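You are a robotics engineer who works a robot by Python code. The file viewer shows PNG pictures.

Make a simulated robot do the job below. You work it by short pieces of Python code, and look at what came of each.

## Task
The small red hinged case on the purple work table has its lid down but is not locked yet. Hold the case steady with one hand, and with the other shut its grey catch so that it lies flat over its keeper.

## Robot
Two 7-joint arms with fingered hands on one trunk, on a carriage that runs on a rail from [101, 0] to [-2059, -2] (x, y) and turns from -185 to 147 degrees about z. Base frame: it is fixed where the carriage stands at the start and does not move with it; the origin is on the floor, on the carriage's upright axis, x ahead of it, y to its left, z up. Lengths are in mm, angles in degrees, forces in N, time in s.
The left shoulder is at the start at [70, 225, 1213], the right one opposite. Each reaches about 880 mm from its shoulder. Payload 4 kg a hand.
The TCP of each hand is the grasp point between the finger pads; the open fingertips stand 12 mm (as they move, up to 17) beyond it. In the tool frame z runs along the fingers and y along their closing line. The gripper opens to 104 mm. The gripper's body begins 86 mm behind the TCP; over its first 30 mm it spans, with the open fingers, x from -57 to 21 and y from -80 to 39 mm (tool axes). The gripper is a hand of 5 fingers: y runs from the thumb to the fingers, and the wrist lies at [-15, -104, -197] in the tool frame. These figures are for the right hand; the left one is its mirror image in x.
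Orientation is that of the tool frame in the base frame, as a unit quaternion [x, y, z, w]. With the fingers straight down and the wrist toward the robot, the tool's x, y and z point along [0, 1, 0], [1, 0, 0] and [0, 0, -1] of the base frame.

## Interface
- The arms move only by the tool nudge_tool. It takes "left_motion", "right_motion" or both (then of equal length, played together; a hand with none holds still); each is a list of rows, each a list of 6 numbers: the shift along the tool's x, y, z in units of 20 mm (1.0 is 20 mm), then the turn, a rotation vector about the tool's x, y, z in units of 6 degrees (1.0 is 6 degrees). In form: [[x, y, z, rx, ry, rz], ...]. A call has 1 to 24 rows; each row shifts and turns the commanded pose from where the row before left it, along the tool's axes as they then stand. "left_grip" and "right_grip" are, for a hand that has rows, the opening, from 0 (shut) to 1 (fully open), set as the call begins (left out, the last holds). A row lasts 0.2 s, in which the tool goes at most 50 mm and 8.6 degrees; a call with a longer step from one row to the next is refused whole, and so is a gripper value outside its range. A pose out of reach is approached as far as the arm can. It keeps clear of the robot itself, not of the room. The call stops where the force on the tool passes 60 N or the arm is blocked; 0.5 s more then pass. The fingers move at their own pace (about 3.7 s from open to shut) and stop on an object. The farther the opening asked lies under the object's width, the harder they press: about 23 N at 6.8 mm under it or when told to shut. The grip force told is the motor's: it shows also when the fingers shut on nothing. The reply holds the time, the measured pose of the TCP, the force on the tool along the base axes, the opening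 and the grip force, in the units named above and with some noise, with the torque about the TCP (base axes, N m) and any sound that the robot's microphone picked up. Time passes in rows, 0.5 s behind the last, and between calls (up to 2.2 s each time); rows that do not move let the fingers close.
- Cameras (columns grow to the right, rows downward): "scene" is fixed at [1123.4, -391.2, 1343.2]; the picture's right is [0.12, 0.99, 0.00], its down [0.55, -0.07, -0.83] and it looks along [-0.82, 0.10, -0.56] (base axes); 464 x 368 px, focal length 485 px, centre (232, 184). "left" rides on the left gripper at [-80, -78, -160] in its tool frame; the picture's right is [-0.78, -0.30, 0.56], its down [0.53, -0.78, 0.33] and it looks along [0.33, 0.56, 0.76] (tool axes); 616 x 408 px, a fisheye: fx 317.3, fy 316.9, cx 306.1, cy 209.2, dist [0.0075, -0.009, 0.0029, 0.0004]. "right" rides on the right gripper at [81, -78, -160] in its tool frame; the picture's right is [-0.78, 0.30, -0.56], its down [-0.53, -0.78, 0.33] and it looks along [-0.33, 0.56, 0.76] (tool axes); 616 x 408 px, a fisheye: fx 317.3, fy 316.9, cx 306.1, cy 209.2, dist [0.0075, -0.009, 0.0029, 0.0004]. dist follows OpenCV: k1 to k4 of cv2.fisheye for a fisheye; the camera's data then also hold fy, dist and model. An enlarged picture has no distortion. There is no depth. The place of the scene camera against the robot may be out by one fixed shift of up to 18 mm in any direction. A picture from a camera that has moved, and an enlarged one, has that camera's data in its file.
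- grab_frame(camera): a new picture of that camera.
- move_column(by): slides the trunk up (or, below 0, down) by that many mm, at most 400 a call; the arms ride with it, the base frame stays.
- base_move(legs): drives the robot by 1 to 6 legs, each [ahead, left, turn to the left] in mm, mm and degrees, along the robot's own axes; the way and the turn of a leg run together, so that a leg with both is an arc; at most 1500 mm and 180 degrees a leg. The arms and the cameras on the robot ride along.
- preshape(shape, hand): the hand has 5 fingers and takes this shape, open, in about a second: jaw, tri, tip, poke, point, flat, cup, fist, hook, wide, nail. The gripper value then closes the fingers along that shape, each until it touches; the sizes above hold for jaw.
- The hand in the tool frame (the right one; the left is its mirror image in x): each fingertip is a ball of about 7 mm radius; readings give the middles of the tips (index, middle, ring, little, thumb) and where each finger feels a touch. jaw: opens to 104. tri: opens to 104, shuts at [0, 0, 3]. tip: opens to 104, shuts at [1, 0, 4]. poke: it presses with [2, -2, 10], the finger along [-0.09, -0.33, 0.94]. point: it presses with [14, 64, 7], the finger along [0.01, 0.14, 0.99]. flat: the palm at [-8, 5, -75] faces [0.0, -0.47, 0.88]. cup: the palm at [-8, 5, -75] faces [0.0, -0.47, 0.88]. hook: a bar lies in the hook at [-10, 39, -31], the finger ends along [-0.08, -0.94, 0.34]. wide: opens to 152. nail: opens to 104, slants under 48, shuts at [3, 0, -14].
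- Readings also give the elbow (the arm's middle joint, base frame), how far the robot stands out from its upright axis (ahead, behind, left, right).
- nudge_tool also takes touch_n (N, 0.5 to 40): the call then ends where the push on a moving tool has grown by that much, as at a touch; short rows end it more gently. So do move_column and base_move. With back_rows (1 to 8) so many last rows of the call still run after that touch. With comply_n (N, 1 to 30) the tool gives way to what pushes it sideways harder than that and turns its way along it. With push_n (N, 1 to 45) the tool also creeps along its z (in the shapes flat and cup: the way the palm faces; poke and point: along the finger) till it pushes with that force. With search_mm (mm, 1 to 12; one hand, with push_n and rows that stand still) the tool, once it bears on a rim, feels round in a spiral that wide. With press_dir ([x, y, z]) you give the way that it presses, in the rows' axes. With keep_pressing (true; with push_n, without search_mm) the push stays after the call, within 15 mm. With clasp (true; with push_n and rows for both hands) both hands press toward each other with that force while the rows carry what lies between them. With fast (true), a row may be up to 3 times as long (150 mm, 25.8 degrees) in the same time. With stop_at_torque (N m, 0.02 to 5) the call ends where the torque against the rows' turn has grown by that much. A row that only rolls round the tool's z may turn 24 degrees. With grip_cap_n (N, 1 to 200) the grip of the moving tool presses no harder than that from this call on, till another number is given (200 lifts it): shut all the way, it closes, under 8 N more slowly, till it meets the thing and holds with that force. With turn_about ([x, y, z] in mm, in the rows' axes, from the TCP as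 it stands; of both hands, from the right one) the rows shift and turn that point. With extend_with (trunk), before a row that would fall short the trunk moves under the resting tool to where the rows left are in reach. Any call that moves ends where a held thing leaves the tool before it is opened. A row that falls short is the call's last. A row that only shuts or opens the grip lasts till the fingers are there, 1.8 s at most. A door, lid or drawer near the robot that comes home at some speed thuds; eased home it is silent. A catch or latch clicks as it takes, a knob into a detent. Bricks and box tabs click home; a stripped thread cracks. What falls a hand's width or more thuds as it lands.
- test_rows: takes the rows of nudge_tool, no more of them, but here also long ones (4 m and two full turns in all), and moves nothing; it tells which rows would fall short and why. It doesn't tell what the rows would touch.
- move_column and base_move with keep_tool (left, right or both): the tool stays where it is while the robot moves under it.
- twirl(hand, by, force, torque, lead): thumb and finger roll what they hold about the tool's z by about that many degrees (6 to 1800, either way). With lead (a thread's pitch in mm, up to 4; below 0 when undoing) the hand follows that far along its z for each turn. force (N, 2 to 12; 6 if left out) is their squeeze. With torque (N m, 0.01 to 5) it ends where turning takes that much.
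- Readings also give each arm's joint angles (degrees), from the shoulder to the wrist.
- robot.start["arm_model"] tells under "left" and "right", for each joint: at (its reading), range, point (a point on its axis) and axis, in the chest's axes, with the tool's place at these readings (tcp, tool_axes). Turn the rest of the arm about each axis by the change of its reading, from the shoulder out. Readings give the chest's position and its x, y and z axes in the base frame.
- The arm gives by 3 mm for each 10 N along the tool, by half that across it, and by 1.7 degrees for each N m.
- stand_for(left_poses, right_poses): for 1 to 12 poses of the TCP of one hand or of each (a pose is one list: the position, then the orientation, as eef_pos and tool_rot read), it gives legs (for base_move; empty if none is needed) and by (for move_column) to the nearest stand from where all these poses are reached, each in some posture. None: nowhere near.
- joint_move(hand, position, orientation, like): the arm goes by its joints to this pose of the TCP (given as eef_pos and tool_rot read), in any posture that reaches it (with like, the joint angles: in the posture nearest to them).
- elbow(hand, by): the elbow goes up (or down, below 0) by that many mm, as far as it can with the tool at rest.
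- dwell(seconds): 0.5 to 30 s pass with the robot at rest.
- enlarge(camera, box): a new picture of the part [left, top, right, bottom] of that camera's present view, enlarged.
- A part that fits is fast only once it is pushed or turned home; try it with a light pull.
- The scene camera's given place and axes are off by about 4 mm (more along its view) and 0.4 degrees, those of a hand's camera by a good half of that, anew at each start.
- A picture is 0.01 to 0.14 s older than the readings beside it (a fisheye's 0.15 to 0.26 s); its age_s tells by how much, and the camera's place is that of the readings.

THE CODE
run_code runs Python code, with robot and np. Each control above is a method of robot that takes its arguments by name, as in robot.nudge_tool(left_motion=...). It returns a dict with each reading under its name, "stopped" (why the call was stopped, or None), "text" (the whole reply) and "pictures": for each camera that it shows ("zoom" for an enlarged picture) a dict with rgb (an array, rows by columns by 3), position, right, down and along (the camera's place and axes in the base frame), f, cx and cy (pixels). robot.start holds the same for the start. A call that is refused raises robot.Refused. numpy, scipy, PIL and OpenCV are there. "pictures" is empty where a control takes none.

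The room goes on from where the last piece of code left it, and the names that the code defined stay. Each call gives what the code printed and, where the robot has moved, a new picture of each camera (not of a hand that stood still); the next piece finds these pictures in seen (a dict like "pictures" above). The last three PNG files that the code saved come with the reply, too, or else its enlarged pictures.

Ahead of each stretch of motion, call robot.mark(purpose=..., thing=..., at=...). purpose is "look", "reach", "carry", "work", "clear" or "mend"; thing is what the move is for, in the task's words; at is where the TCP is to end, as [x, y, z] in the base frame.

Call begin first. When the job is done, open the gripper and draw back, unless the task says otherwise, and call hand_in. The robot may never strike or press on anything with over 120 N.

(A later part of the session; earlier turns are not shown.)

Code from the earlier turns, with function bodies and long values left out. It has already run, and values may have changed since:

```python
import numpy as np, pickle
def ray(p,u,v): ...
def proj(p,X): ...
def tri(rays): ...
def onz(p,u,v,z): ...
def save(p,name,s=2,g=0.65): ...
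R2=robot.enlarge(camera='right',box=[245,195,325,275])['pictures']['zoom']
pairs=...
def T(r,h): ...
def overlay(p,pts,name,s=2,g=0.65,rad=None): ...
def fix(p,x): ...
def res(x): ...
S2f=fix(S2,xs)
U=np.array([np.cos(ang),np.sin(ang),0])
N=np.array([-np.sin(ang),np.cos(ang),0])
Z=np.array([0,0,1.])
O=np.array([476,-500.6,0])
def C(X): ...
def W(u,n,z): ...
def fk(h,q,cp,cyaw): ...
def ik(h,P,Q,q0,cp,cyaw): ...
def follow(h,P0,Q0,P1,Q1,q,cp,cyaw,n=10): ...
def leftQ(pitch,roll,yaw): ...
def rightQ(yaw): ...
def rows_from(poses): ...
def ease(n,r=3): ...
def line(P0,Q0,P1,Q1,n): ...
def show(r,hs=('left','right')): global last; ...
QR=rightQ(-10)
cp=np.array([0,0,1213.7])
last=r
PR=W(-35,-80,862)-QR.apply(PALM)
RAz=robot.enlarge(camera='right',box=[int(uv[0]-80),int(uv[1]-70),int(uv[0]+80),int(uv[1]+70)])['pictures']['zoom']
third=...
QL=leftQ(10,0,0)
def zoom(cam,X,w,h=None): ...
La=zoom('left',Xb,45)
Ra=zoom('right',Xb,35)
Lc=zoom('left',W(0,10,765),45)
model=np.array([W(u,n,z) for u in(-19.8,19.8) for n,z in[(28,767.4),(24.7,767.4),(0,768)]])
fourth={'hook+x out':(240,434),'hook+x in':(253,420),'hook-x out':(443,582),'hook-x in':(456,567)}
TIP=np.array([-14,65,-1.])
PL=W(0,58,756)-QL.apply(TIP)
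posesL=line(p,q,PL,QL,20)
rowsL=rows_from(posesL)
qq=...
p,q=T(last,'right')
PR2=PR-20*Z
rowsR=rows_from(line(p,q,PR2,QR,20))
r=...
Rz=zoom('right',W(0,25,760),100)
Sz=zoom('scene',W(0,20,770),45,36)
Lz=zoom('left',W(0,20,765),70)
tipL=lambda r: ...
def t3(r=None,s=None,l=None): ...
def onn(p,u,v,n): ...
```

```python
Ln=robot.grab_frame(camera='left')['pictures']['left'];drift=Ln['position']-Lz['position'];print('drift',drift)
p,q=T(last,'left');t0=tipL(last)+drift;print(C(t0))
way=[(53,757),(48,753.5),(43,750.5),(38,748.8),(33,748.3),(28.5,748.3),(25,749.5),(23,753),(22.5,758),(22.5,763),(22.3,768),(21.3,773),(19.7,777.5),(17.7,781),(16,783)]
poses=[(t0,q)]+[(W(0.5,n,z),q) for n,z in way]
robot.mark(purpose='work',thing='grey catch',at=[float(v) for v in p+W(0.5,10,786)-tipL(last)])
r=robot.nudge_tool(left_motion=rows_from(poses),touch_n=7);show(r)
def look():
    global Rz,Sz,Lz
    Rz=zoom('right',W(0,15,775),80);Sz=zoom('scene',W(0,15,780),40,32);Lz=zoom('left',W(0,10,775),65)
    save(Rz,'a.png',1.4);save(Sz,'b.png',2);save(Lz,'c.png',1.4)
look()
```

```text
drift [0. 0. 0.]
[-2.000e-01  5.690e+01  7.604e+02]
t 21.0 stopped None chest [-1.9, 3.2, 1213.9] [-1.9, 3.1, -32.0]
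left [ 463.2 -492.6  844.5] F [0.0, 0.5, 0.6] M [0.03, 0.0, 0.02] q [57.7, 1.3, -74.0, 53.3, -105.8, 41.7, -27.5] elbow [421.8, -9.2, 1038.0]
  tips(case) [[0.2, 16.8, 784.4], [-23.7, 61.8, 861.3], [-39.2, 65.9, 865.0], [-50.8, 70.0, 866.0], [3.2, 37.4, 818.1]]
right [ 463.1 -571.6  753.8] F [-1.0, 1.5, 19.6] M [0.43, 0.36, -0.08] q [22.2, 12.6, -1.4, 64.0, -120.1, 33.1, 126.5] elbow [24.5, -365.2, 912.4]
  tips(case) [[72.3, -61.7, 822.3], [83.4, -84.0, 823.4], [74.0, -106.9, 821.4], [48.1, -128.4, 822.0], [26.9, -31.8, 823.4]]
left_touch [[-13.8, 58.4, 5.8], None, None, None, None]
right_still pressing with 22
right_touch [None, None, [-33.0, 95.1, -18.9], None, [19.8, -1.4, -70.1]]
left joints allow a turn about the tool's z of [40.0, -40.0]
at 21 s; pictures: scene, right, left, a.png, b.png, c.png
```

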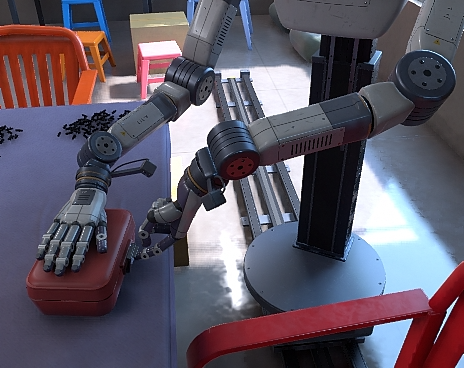

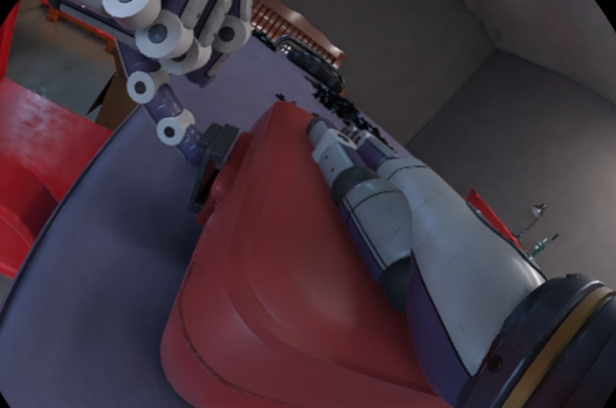

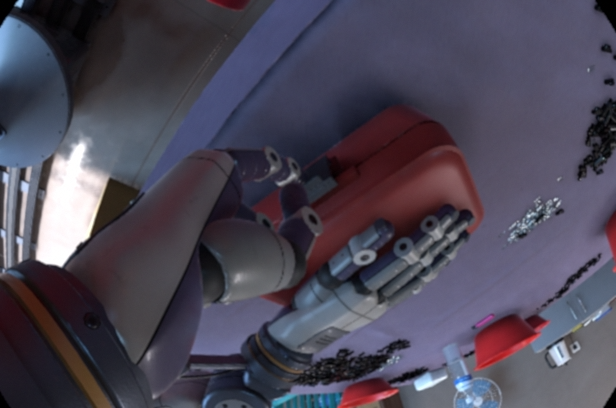

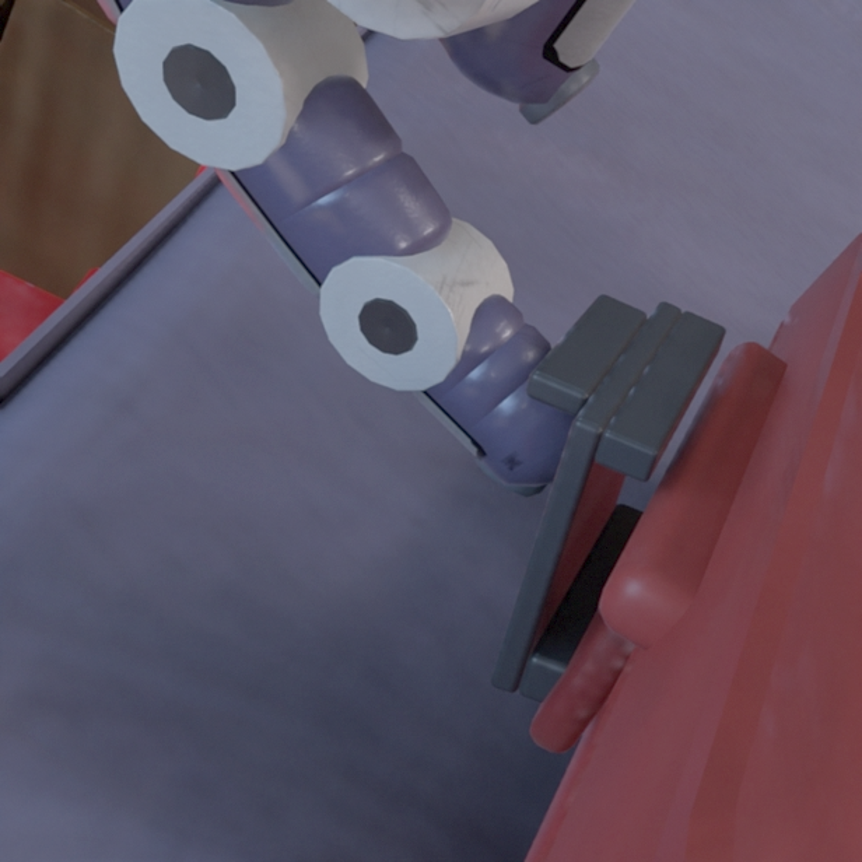

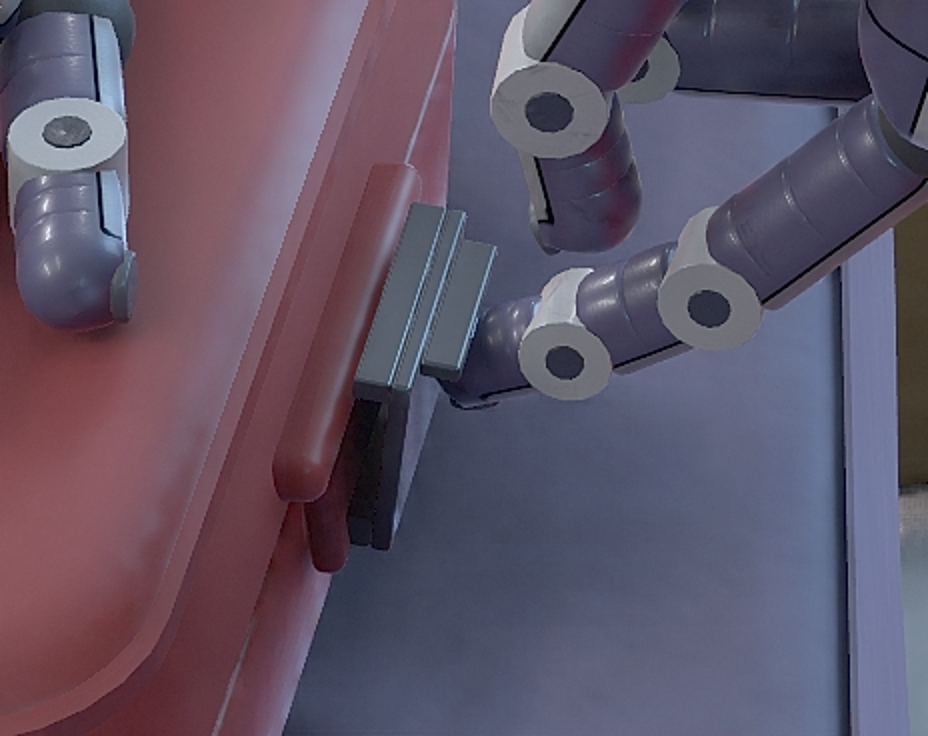

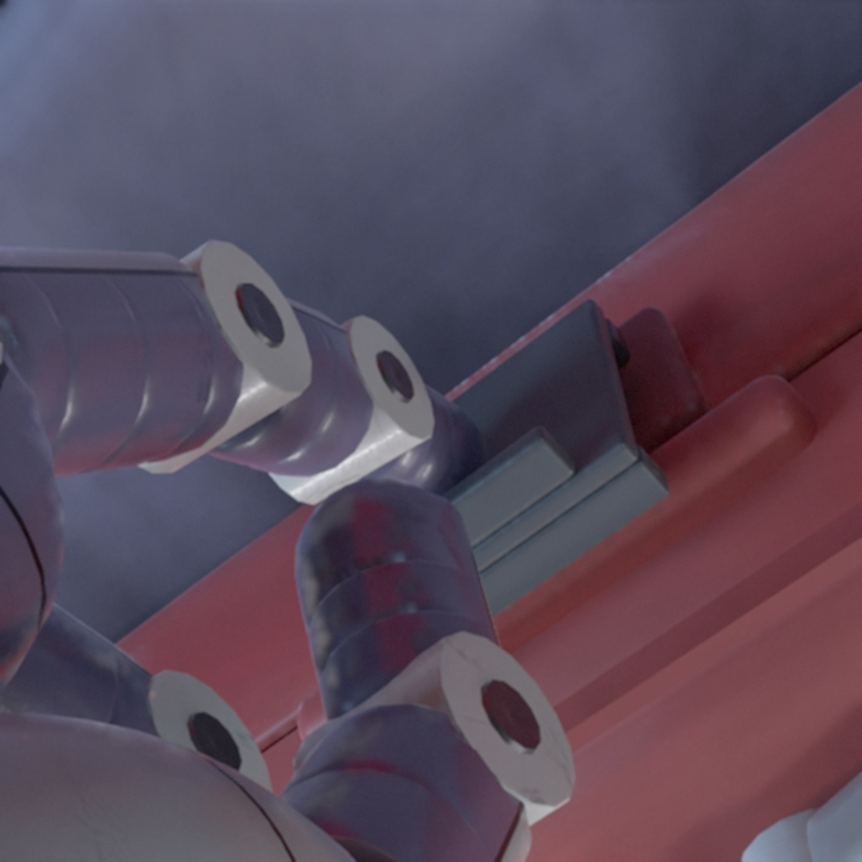

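```python
p,q=T(last,'left')
poses=[(p-N*1.2*i+Z*0.12*i,q) for i in range(9)]
robot.mark(purpose='work',thing='grey catch',at=[float(v) for v in poses[-1][0]])
r=robot.nudge_tool(left_motion=rows_from(poses),touch_n=13);show(r)
print([l for l in r['text'].split('\n') if 'sound' in l or 'click' in l])
look()
```

```text
t 23.2 stopped None chest [-2.0, 2.9, 1214.3] [-1.9, 3.1, -32.0]
left [ 463.  -501.1  845.1] F [0.9, 6.3, 1.6] M [0.36, -0.05, 0.11] q [58.4, -0.7, -74.1, 50.4, -105.6, 42.1, -27.9] elbow [416.2, -20.9, 1039.2]
  tips(case) [[1.2, 9.5, 782.2], [-22.7, 53.1, 862.6], [-38.2, 57.1, 866.3], [-49.8, 61.2, 867.4], [4.3, 29.4, 819.1]]
right [ 462.4 -573.8  753.2] F [-1.2, -2.7, 22.0] M [0.64, 0.39, 0.08] q [22.5, 12.6, -1.4, 63.6, -119.9, 33.2, 126.4] elbow [27.0, -367.0, 915.1]
  tips(case) [[72.0, -64.1, 821.6], [84.4, -86.4, 820.6], [73.5, -109.2, 822.3], [48.0, -130.8, 821.1], [27.0, -36.9, 822.2]]
left_touch [[-13.5, 62.6, 4.2], None, None, None, None]
right_still pressing with 22
right_touch [None, [-11.3, 104.0, -13.7], None, None, [22.5, -0.6, -70.6]]
left joints allow a turn about the tool's z of [40.0, -30.0]
[]
at 23 s; pictures: scene, left, a.png, b.png, c.png
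```

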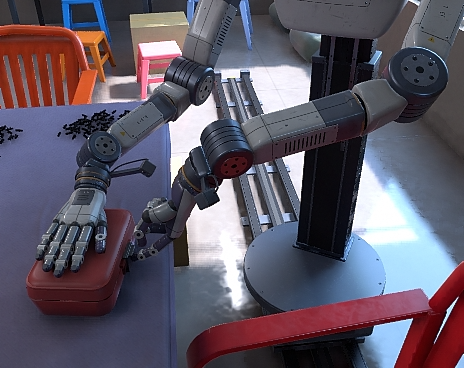

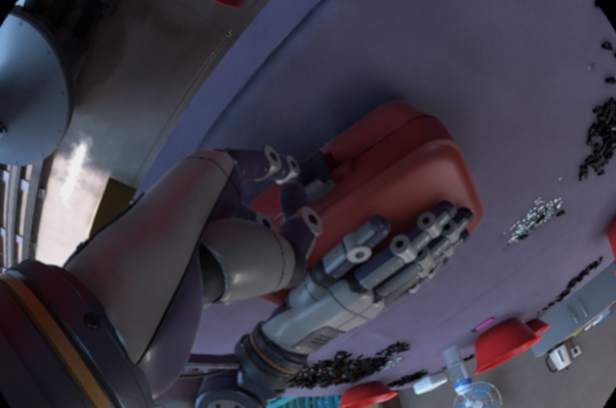

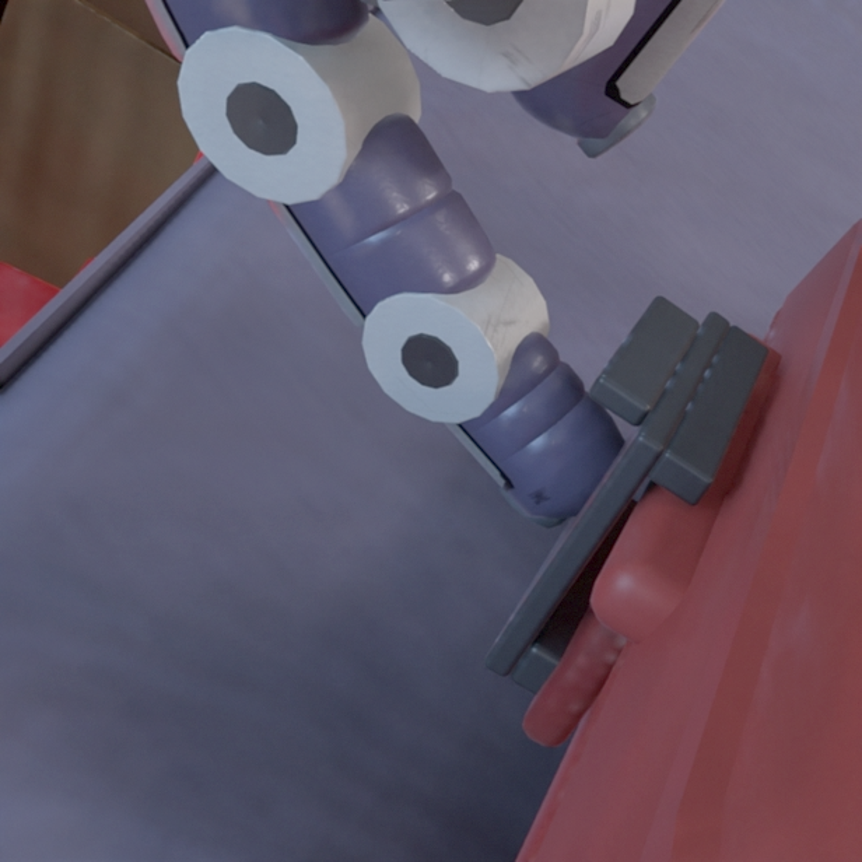

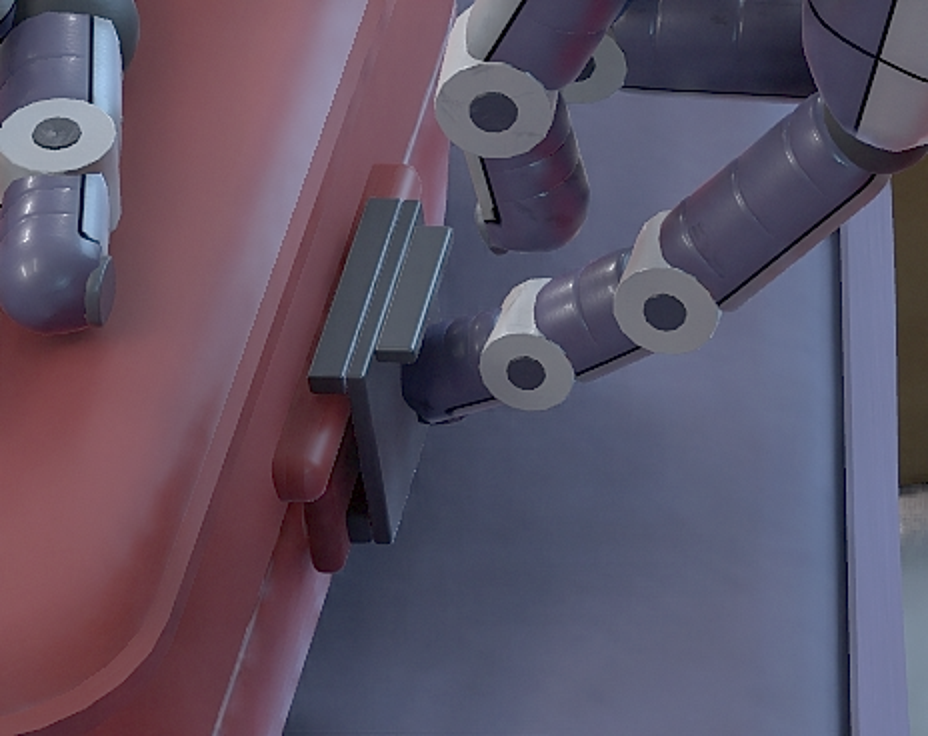

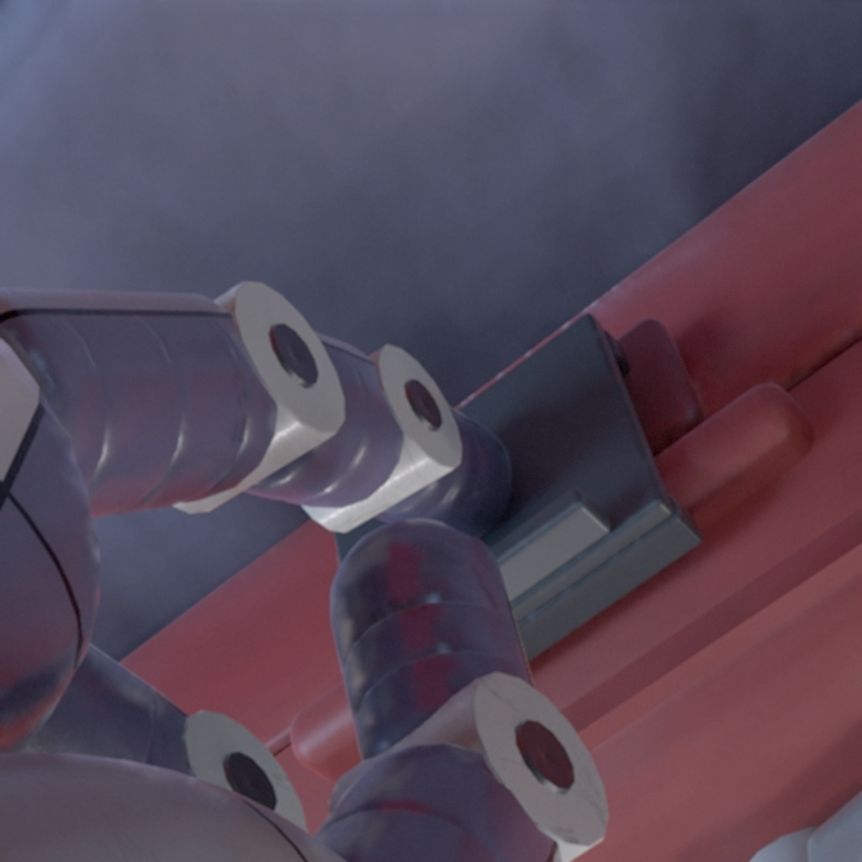

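```python
print(r['text'])
def onu(p,u,v,uu):
    o,d=ray(p,u,v);X=o+d*(uu-(o-O)@U)/(d@U)-O;return np.array([X@N,X[2]])
for nm,p_,s,uu,a,b in[('scene',Sz,2,21,(366,379),(392,543)),('left',Lz,1.4,21,(661,500),(588,314)),('right',Rz,1.4,-20.5,(641,432),(487,662))]:
    A=onu(p_,a[0]/s,a[1]/s,uu);B=onu(p_,b[0]/s,b[1]/s,uu);print(nm,A.round(1),B.round(1),np.degrees(np.arctan2(*(A-B)[::-1])).round(1))
z=zoom('right',W(-15,0,785),40);save(z,'a.png',1.5,0.55)
```

```text
clock: 23.2
left_eef_pos: [463.0, -501.1, 845.1]
left_tool_rot: [0.065, 0.766, -0.637, -0.053]
left_wrist_force: [0.9, 6.3, 1.6]
left_moment: [0.36, -0.05, 0.11]
left_gripper_width: 0.0
left_finger_force: 0.1
left_shape: point
left_fingertips: [[-13.8, 64.1, -0.5], [10.0, -7.1, -58.0], [25.5, -10.0, -62.6], [37.1, -10.3, -66.8], [-17.0, 31.4, -26.8]]
left_touch: [[-13.5, 62.6, 4.2], -, -, -, -]
left_joint angles: [58.4, -0.7, -74.1, 50.4, -105.6, 42.1, -27.9]
left_elbow: [416.2, -20.9, 1039.2]
right_eef_pos: [462.4, -573.8, 753.2]
right_tool_rot: [0.744, 0.622, 0.163, 0.183]
right_wrist_force: [-1.2, -2.7, 22.0]
right_still pressing with: 22
right_moment: [0.64, 0.39, 0.08]
right_gripper_width: 0.0
right_finger_force: 0.0
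right_shape: flat
right_fingertips: [[11.9, 96.8, -25.3], [-10.4, 107.5, -18.8], [-33.2, 99.0, -25.7], [-55.0, 76.3, -36.9], [38.8, 57.1, -46.9]]
right_touch: [-, [-11.3, 104.0, -13.7], -, -, [22.5, -0.6, -70.6]]
right_joint angles: [22.5, 12.6, -1.4, 63.6, -119.9, 33.2, 126.4]
right_elbow: [27.0, -367.0, 915.1]
left joints allow a turn about the tool's z of: [40.0, -30.0]
trunk travel left (down, up): [-709.0, 231.0]
robot x, y, heading: [-1.9, 3.1, -32.0]
stands out: [789.0, 2001.0, 285.0, 1312.0]
chest position: [-2.0, 2.9, 1214.3]
chest axes: [[0.8494, -0.5278, 0.0033], [0.5278, 0.8494, -0.0015], [-0.002, 0.003, 1.0]]
scene [  6.4 798.2] [  6.2 765.4] 89.6
left [  6.5 799.3] [  7.1 766.8] 91.1
right [  5.3 799.1] [  5.1 766.4] 89.7
at 23 s; pictures: a.png
```

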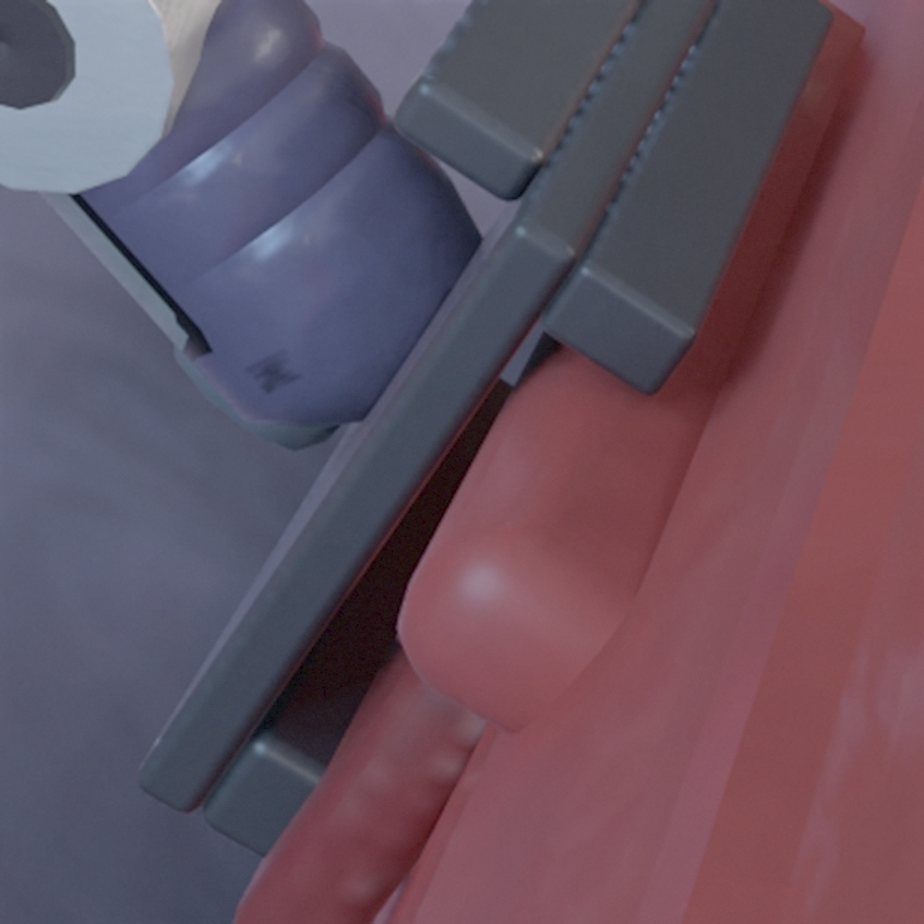

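```python
Sprev=Sz
p,q=T(last,'left')
poses=[(p-N*1.0*i+Z*0.3*i,q) for i in range(6)]
robot.mark(purpose='work',thing='grey catch',at=[float(v) for v in poses[-1][0]])
r=robot.nudge_tool(left_motion=rows_from(poses),touch_n=9);show(r)
print([l for l in r['text'].split('\n') if 'sound' in l or 'click' in l])
look()
```

```text
t 24.8 stopped None chest [-2.5, 3.3, 1212.8] [-1.9, 3.1, -31.9]
left [ 463.8 -501.8  844.2] F [-0.2, 12.9, 3.1] M [0.8, -0.03, 0.17] q [60.4, -1.1, -77.7, 49.3, -102.7, 41.3, -26.9] elbow [416.8, -25.6, 1049.6]
  tips(case) [[1.7, 9.0, 780.5], [-22.1, 52.2, 862.6], [-37.6, 56.0, 866.4], [-49.2, 60.0, 867.6], [4.9, 29.4, 818.7]]
right [ 462.2 -573.8  753.3] F [0.9, -2.9, 20.5] M [0.64, 0.41, -0.06] q [22.5, 12.6, -1.3, 63.5, -119.9, 33.3, 126.6] elbow [24.0, -368.3, 914.4]
  tips(case) [[72.0, -64.4, 821.6], [82.0, -87.5, 820.9], [73.2, -109.5, 822.4], [47.7, -131.0, 821.2], [26.8, -35.4, 822.5]]
left_touch [[-14.1, 62.7, 3.8], None, None, None, None]
right_still pressing with 22
right_touch [[11.5, 93.8, -19.5], [-11.3, 103.1, -14.2], None, None, [22.4, -1.1, -70.4]]
left joints allow a turn about the tool's z of [40.0, -30.0]
[]
at 25 s; pictures: scene, a.png, b.png, c.png
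```

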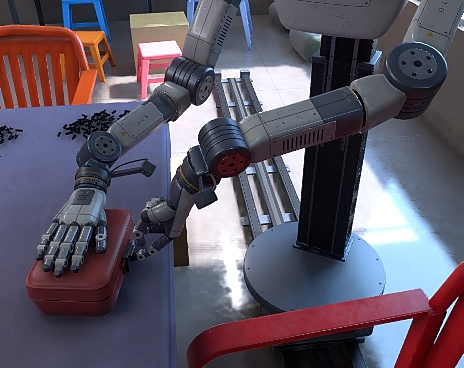

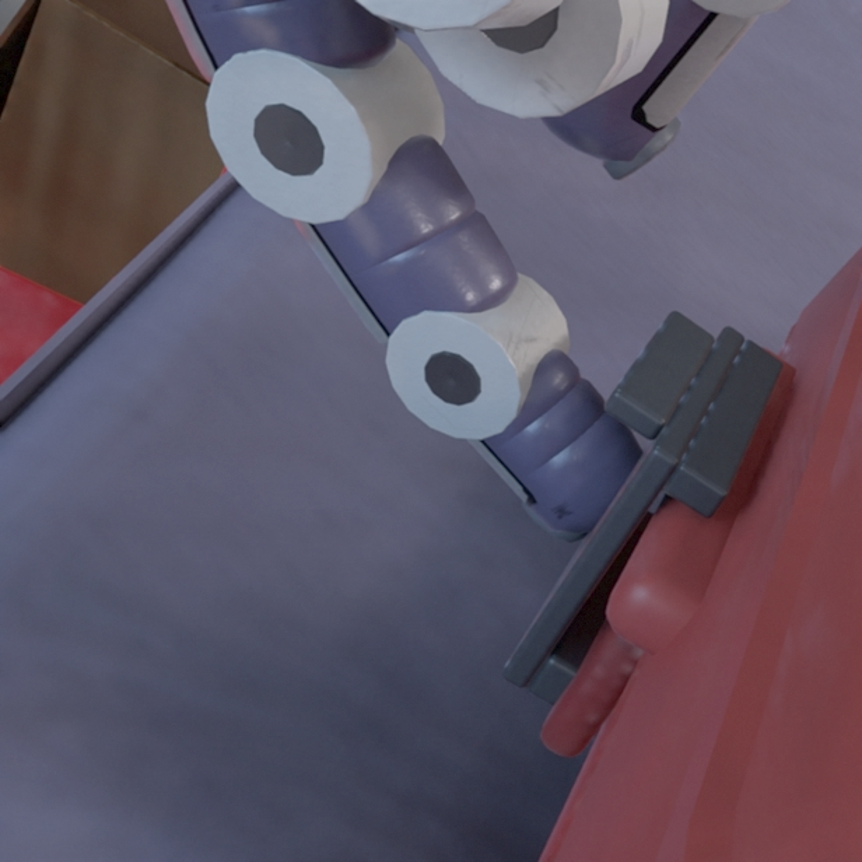

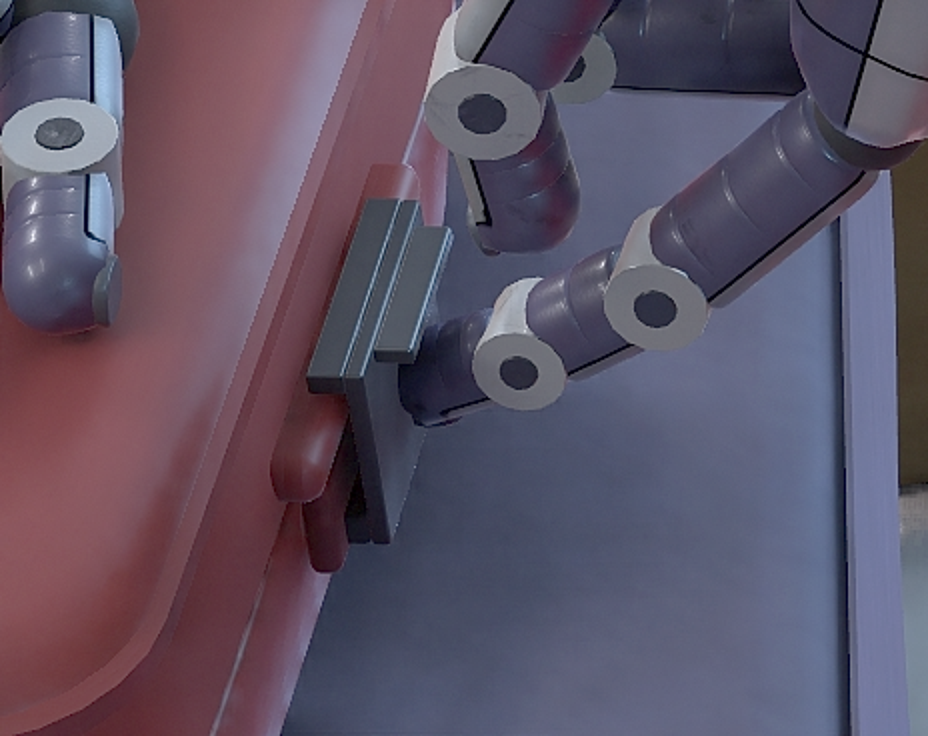

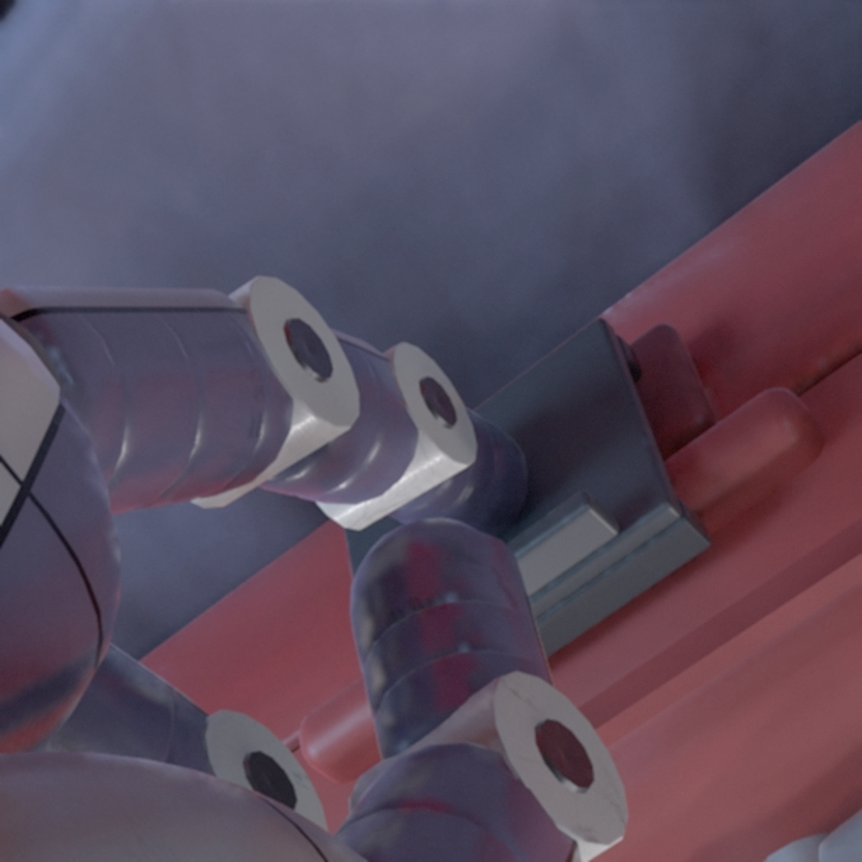

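```python
p,q=T(last,'left')
poses=[(p+N*n+Z*z,q) for n,z in[(0,0),(7,-0.5),(18,-0.5),(34,2),(54,12),(74,30),(90,52),(100,70),(104,80)]]
robot.mark(purpose='clear',thing='grey catch',at=[float(v) for v in poses[-1][0]])
r=robot.nudge_tool(left_motion=rows_from(poses));show(r)
look()
```

```text
t 26.9 stopped None chest [-2.5, 2.2, 1212.5] [-1.9, 3.1, -32.0]
left [ 479.5 -405.1  923.9] F [-1.0, 0.2, 0.2] M [-0.01, -0.02, 0.0] q [62.9, 21.3, -76.6, 82.7, -106.5, 47.2, -12.8] elbow [480.4, 88.9, 1068.5]
  tips(case) [[1.3, 105.7, 861.3], [-22.2, 150.8, 940.7], [-37.7, 154.9, 944.3], [-49.2, 159.0, 945.3], [4.8, 126.4, 897.5]]
right [ 462.7 -574.2  753.5] F [-0.1, -2.0, 22.8] M [0.48, 0.27, 0.07] q [22.3, 12.6, -1.4, 63.8, -119.7, 33.0, 126.1] elbow [24.6, -365.1, 915.7]
  tips(case) [[72.2, -64.5, 820.9], [82.9, -88.2, 821.0], [73.4, -109.5, 823.1], [47.5, -130.7, 820.2], [27.2, -41.3, 823.8]]
right_still pressing with 22
right_touch [[11.7, 93.2, -19.3], [-11.4, 102.6, -14.5], None, [-54.6, 72.3, -30.7], [20.3, -2.5, -71.2]]
left joints allow a turn about the tool's z of [40.0, -290.0]
at 27 s; pictures: scene, left, a.png, b.png, c.png
```

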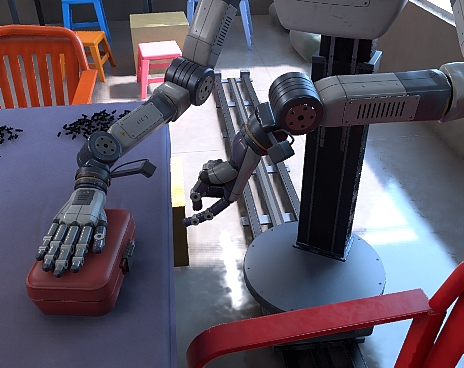

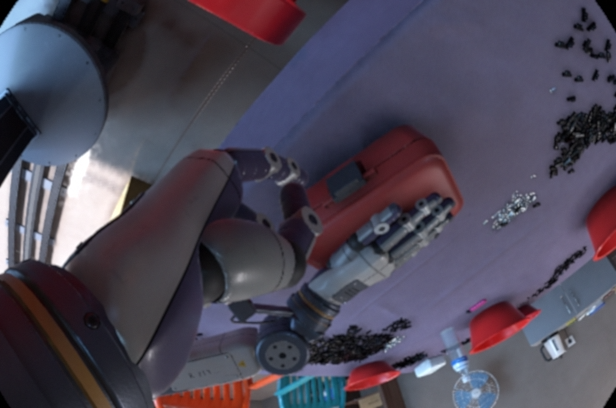

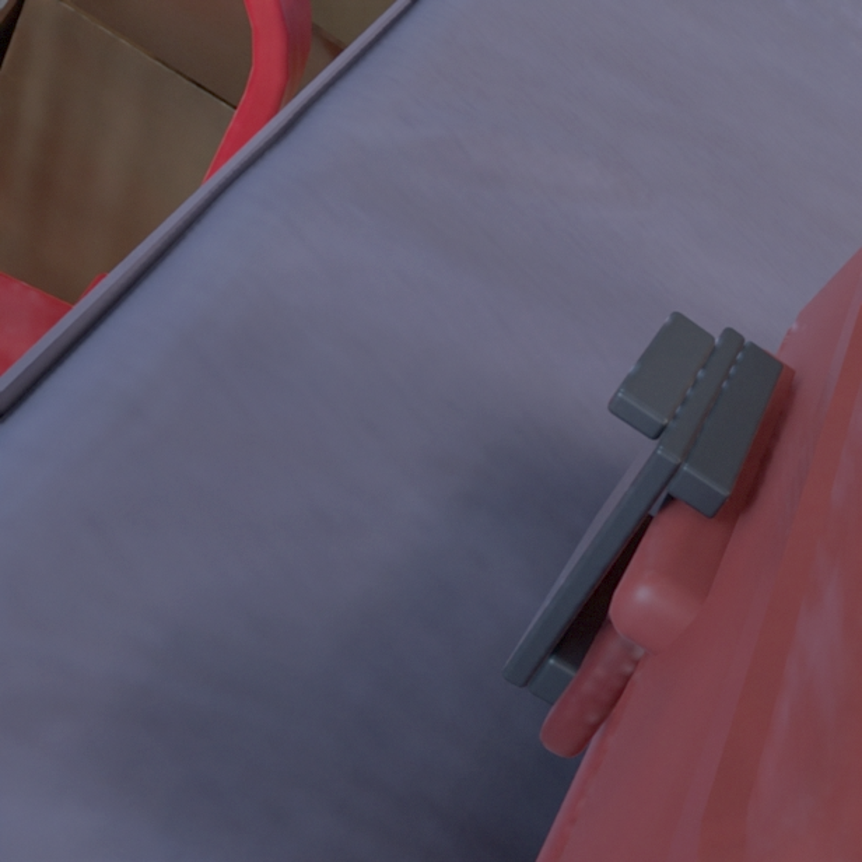

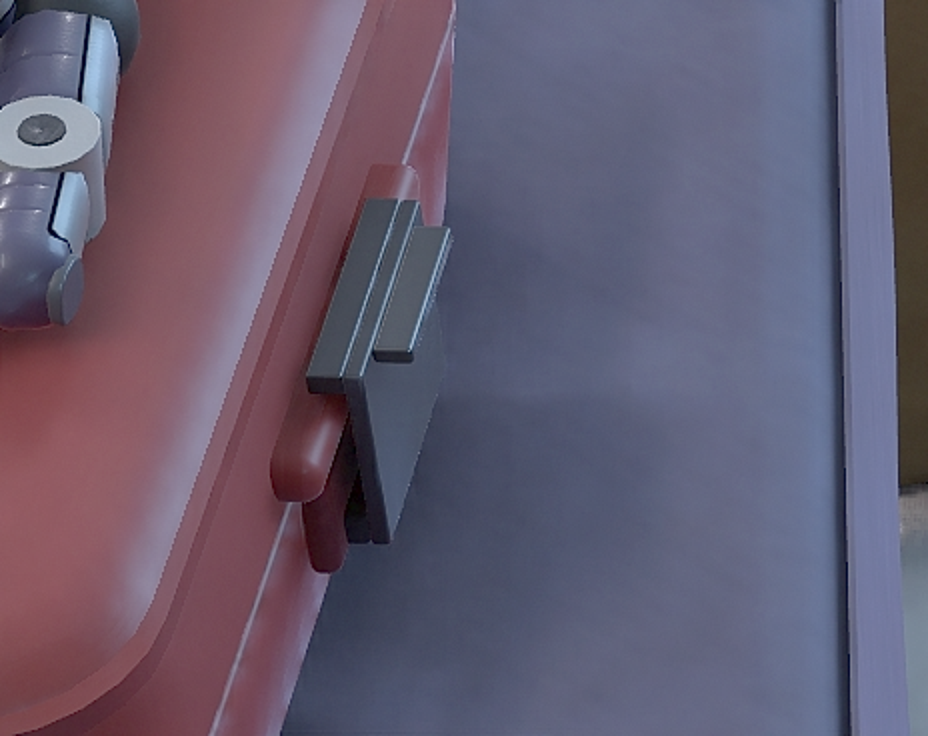

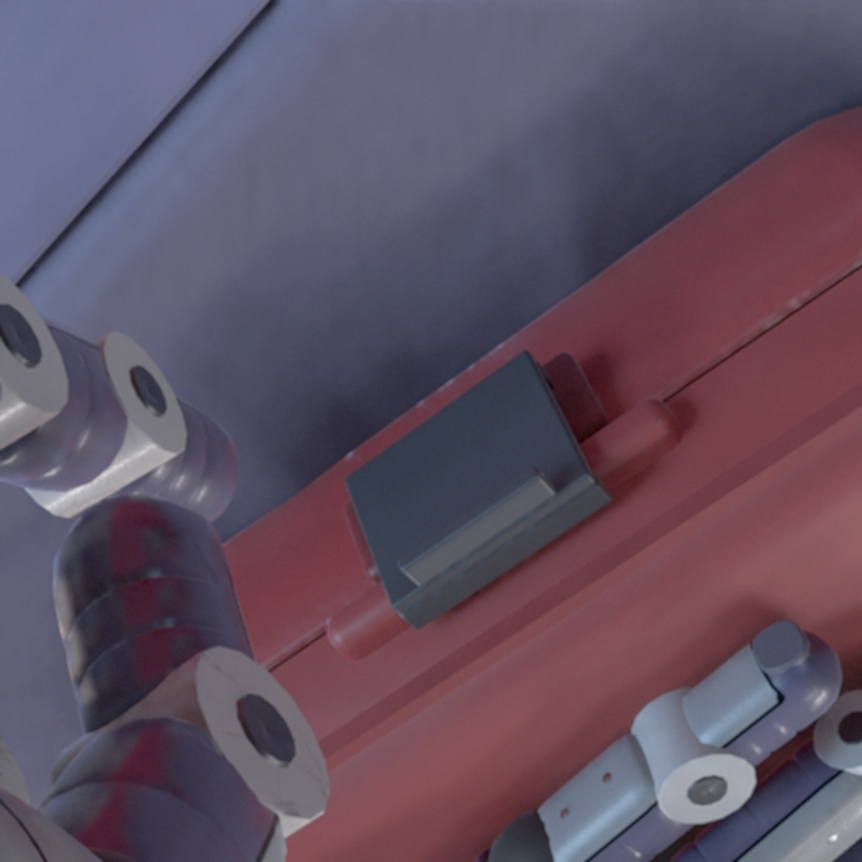

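```python
p,q=T(last,'right')
poses=[(p-U*u+Z*z,q) for u,z in[(0,0),(0,8),(0,22),(3,44),(12,72),(26,100),(40,122),(48,134)]]
robot.mark(purpose='clear',thing='red hinged case',at=[float(v) for v in poses[-1][0]])
r=robot.nudge_tool(right_motion=rows_from(poses));show(r)
look()
save(robot.enlarge(camera='scene',box=[10,190,170,330])['pictures']['zoom'],'a.png',2)
```

```text
t 28.9 stopped None chest [-0.8, 0.1, 1214.3] [-1.9, 3.1, -32.0]
left [ 479.6 -405.2  921.5] F [0.0, 0.0, 0.1] M [-0.01, 0.0, 0.0] q [62.8, 21.3, -76.6, 82.8, -106.5, 47.1, -12.8] elbow [481.6, 89.3, 1069.2]
  tips(case) [[1.2, 105.8, 858.9], [-22.2, 150.6, 938.5], [-37.7, 154.7, 942.2], [-49.3, 158.8, 943.2], [4.7, 126.4, 895.2]]
right [ 415.5 -561.4  872.8] F [0.2, 1.0, -0.6] M [0.0, 0.02, -0.01] q [15.7, 16.6, 3.3, 93.5, -135.3, 50.6, 150.4] elbow [-19.0, -367.4, 906.6]
  tips(case) [[24.1, -59.3, 939.4], [35.0, -81.2, 938.8], [25.9, -102.5, 942.5], [0.1, -126.2, 941.2], [-21.1, -29.1, 941.4]]
right joints allow a turn about the tool's z of [20.0, -290.0]
at 29 s; pictures: scene, right, b.png, c.png, a.png
```

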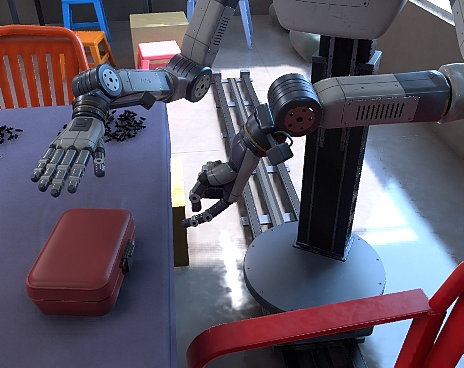

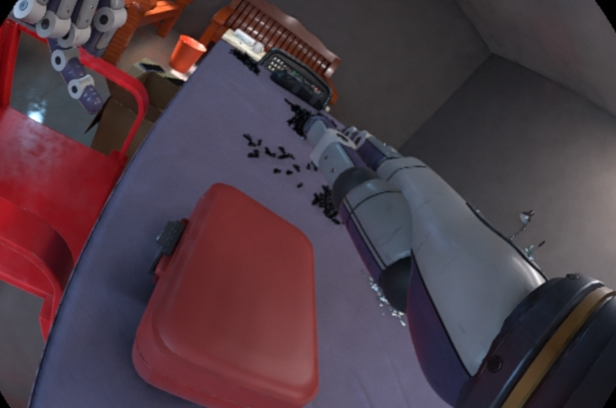

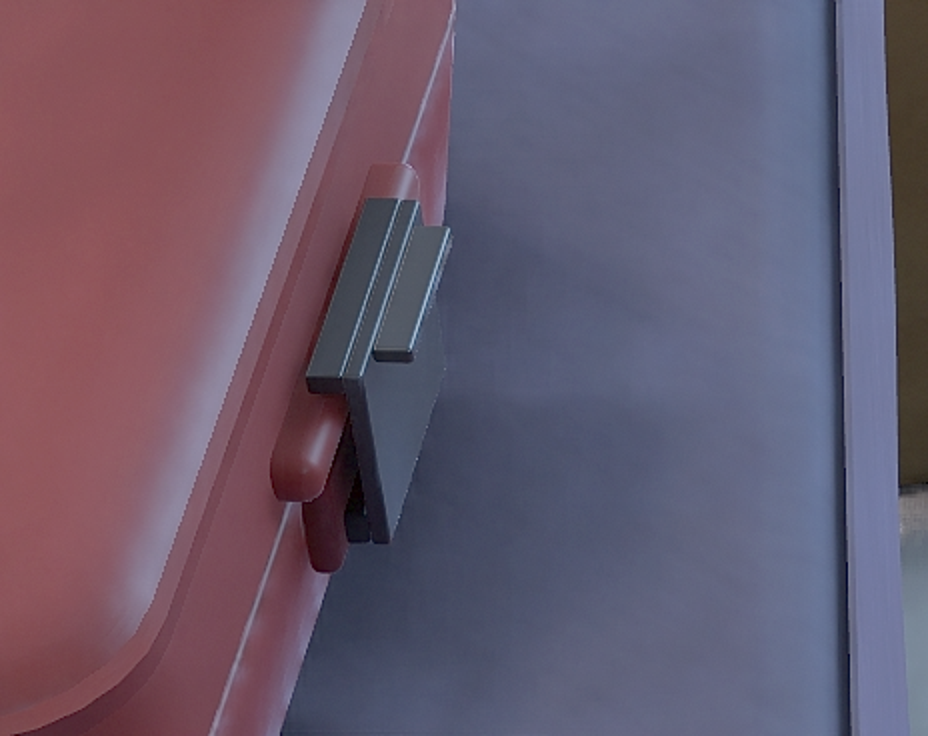

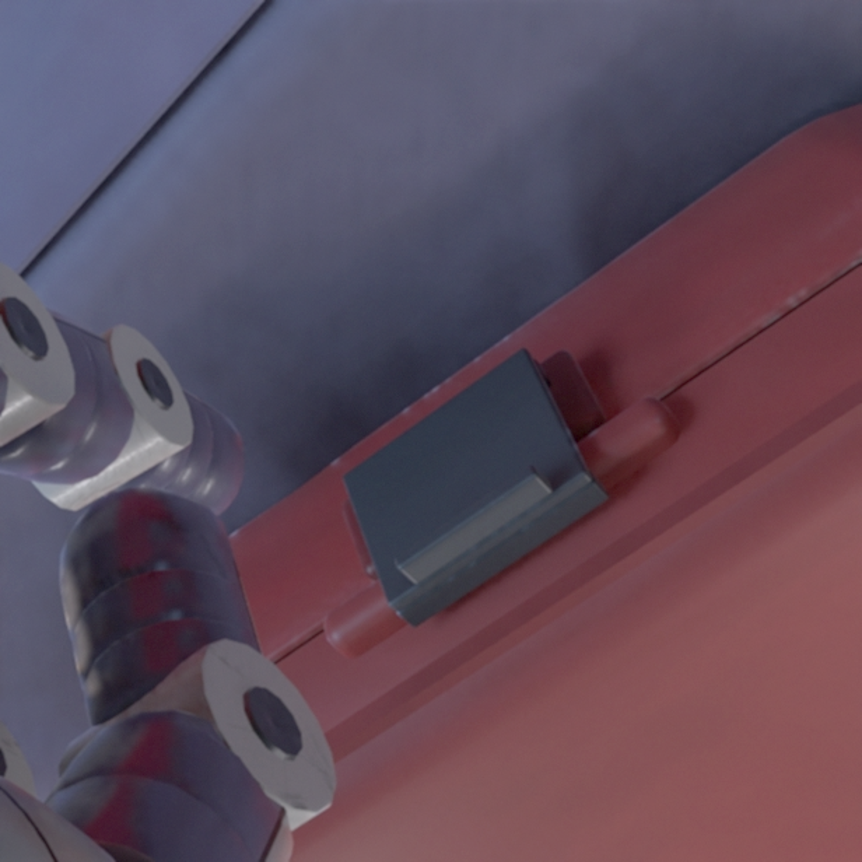

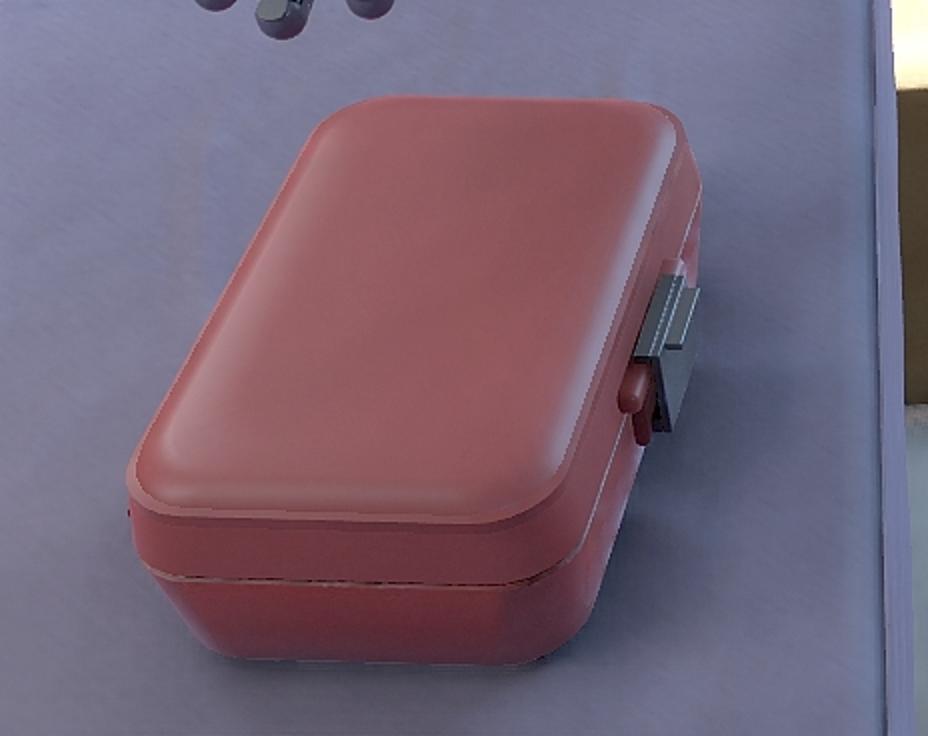

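Request:
hand_in()

```text
Handed in.
```

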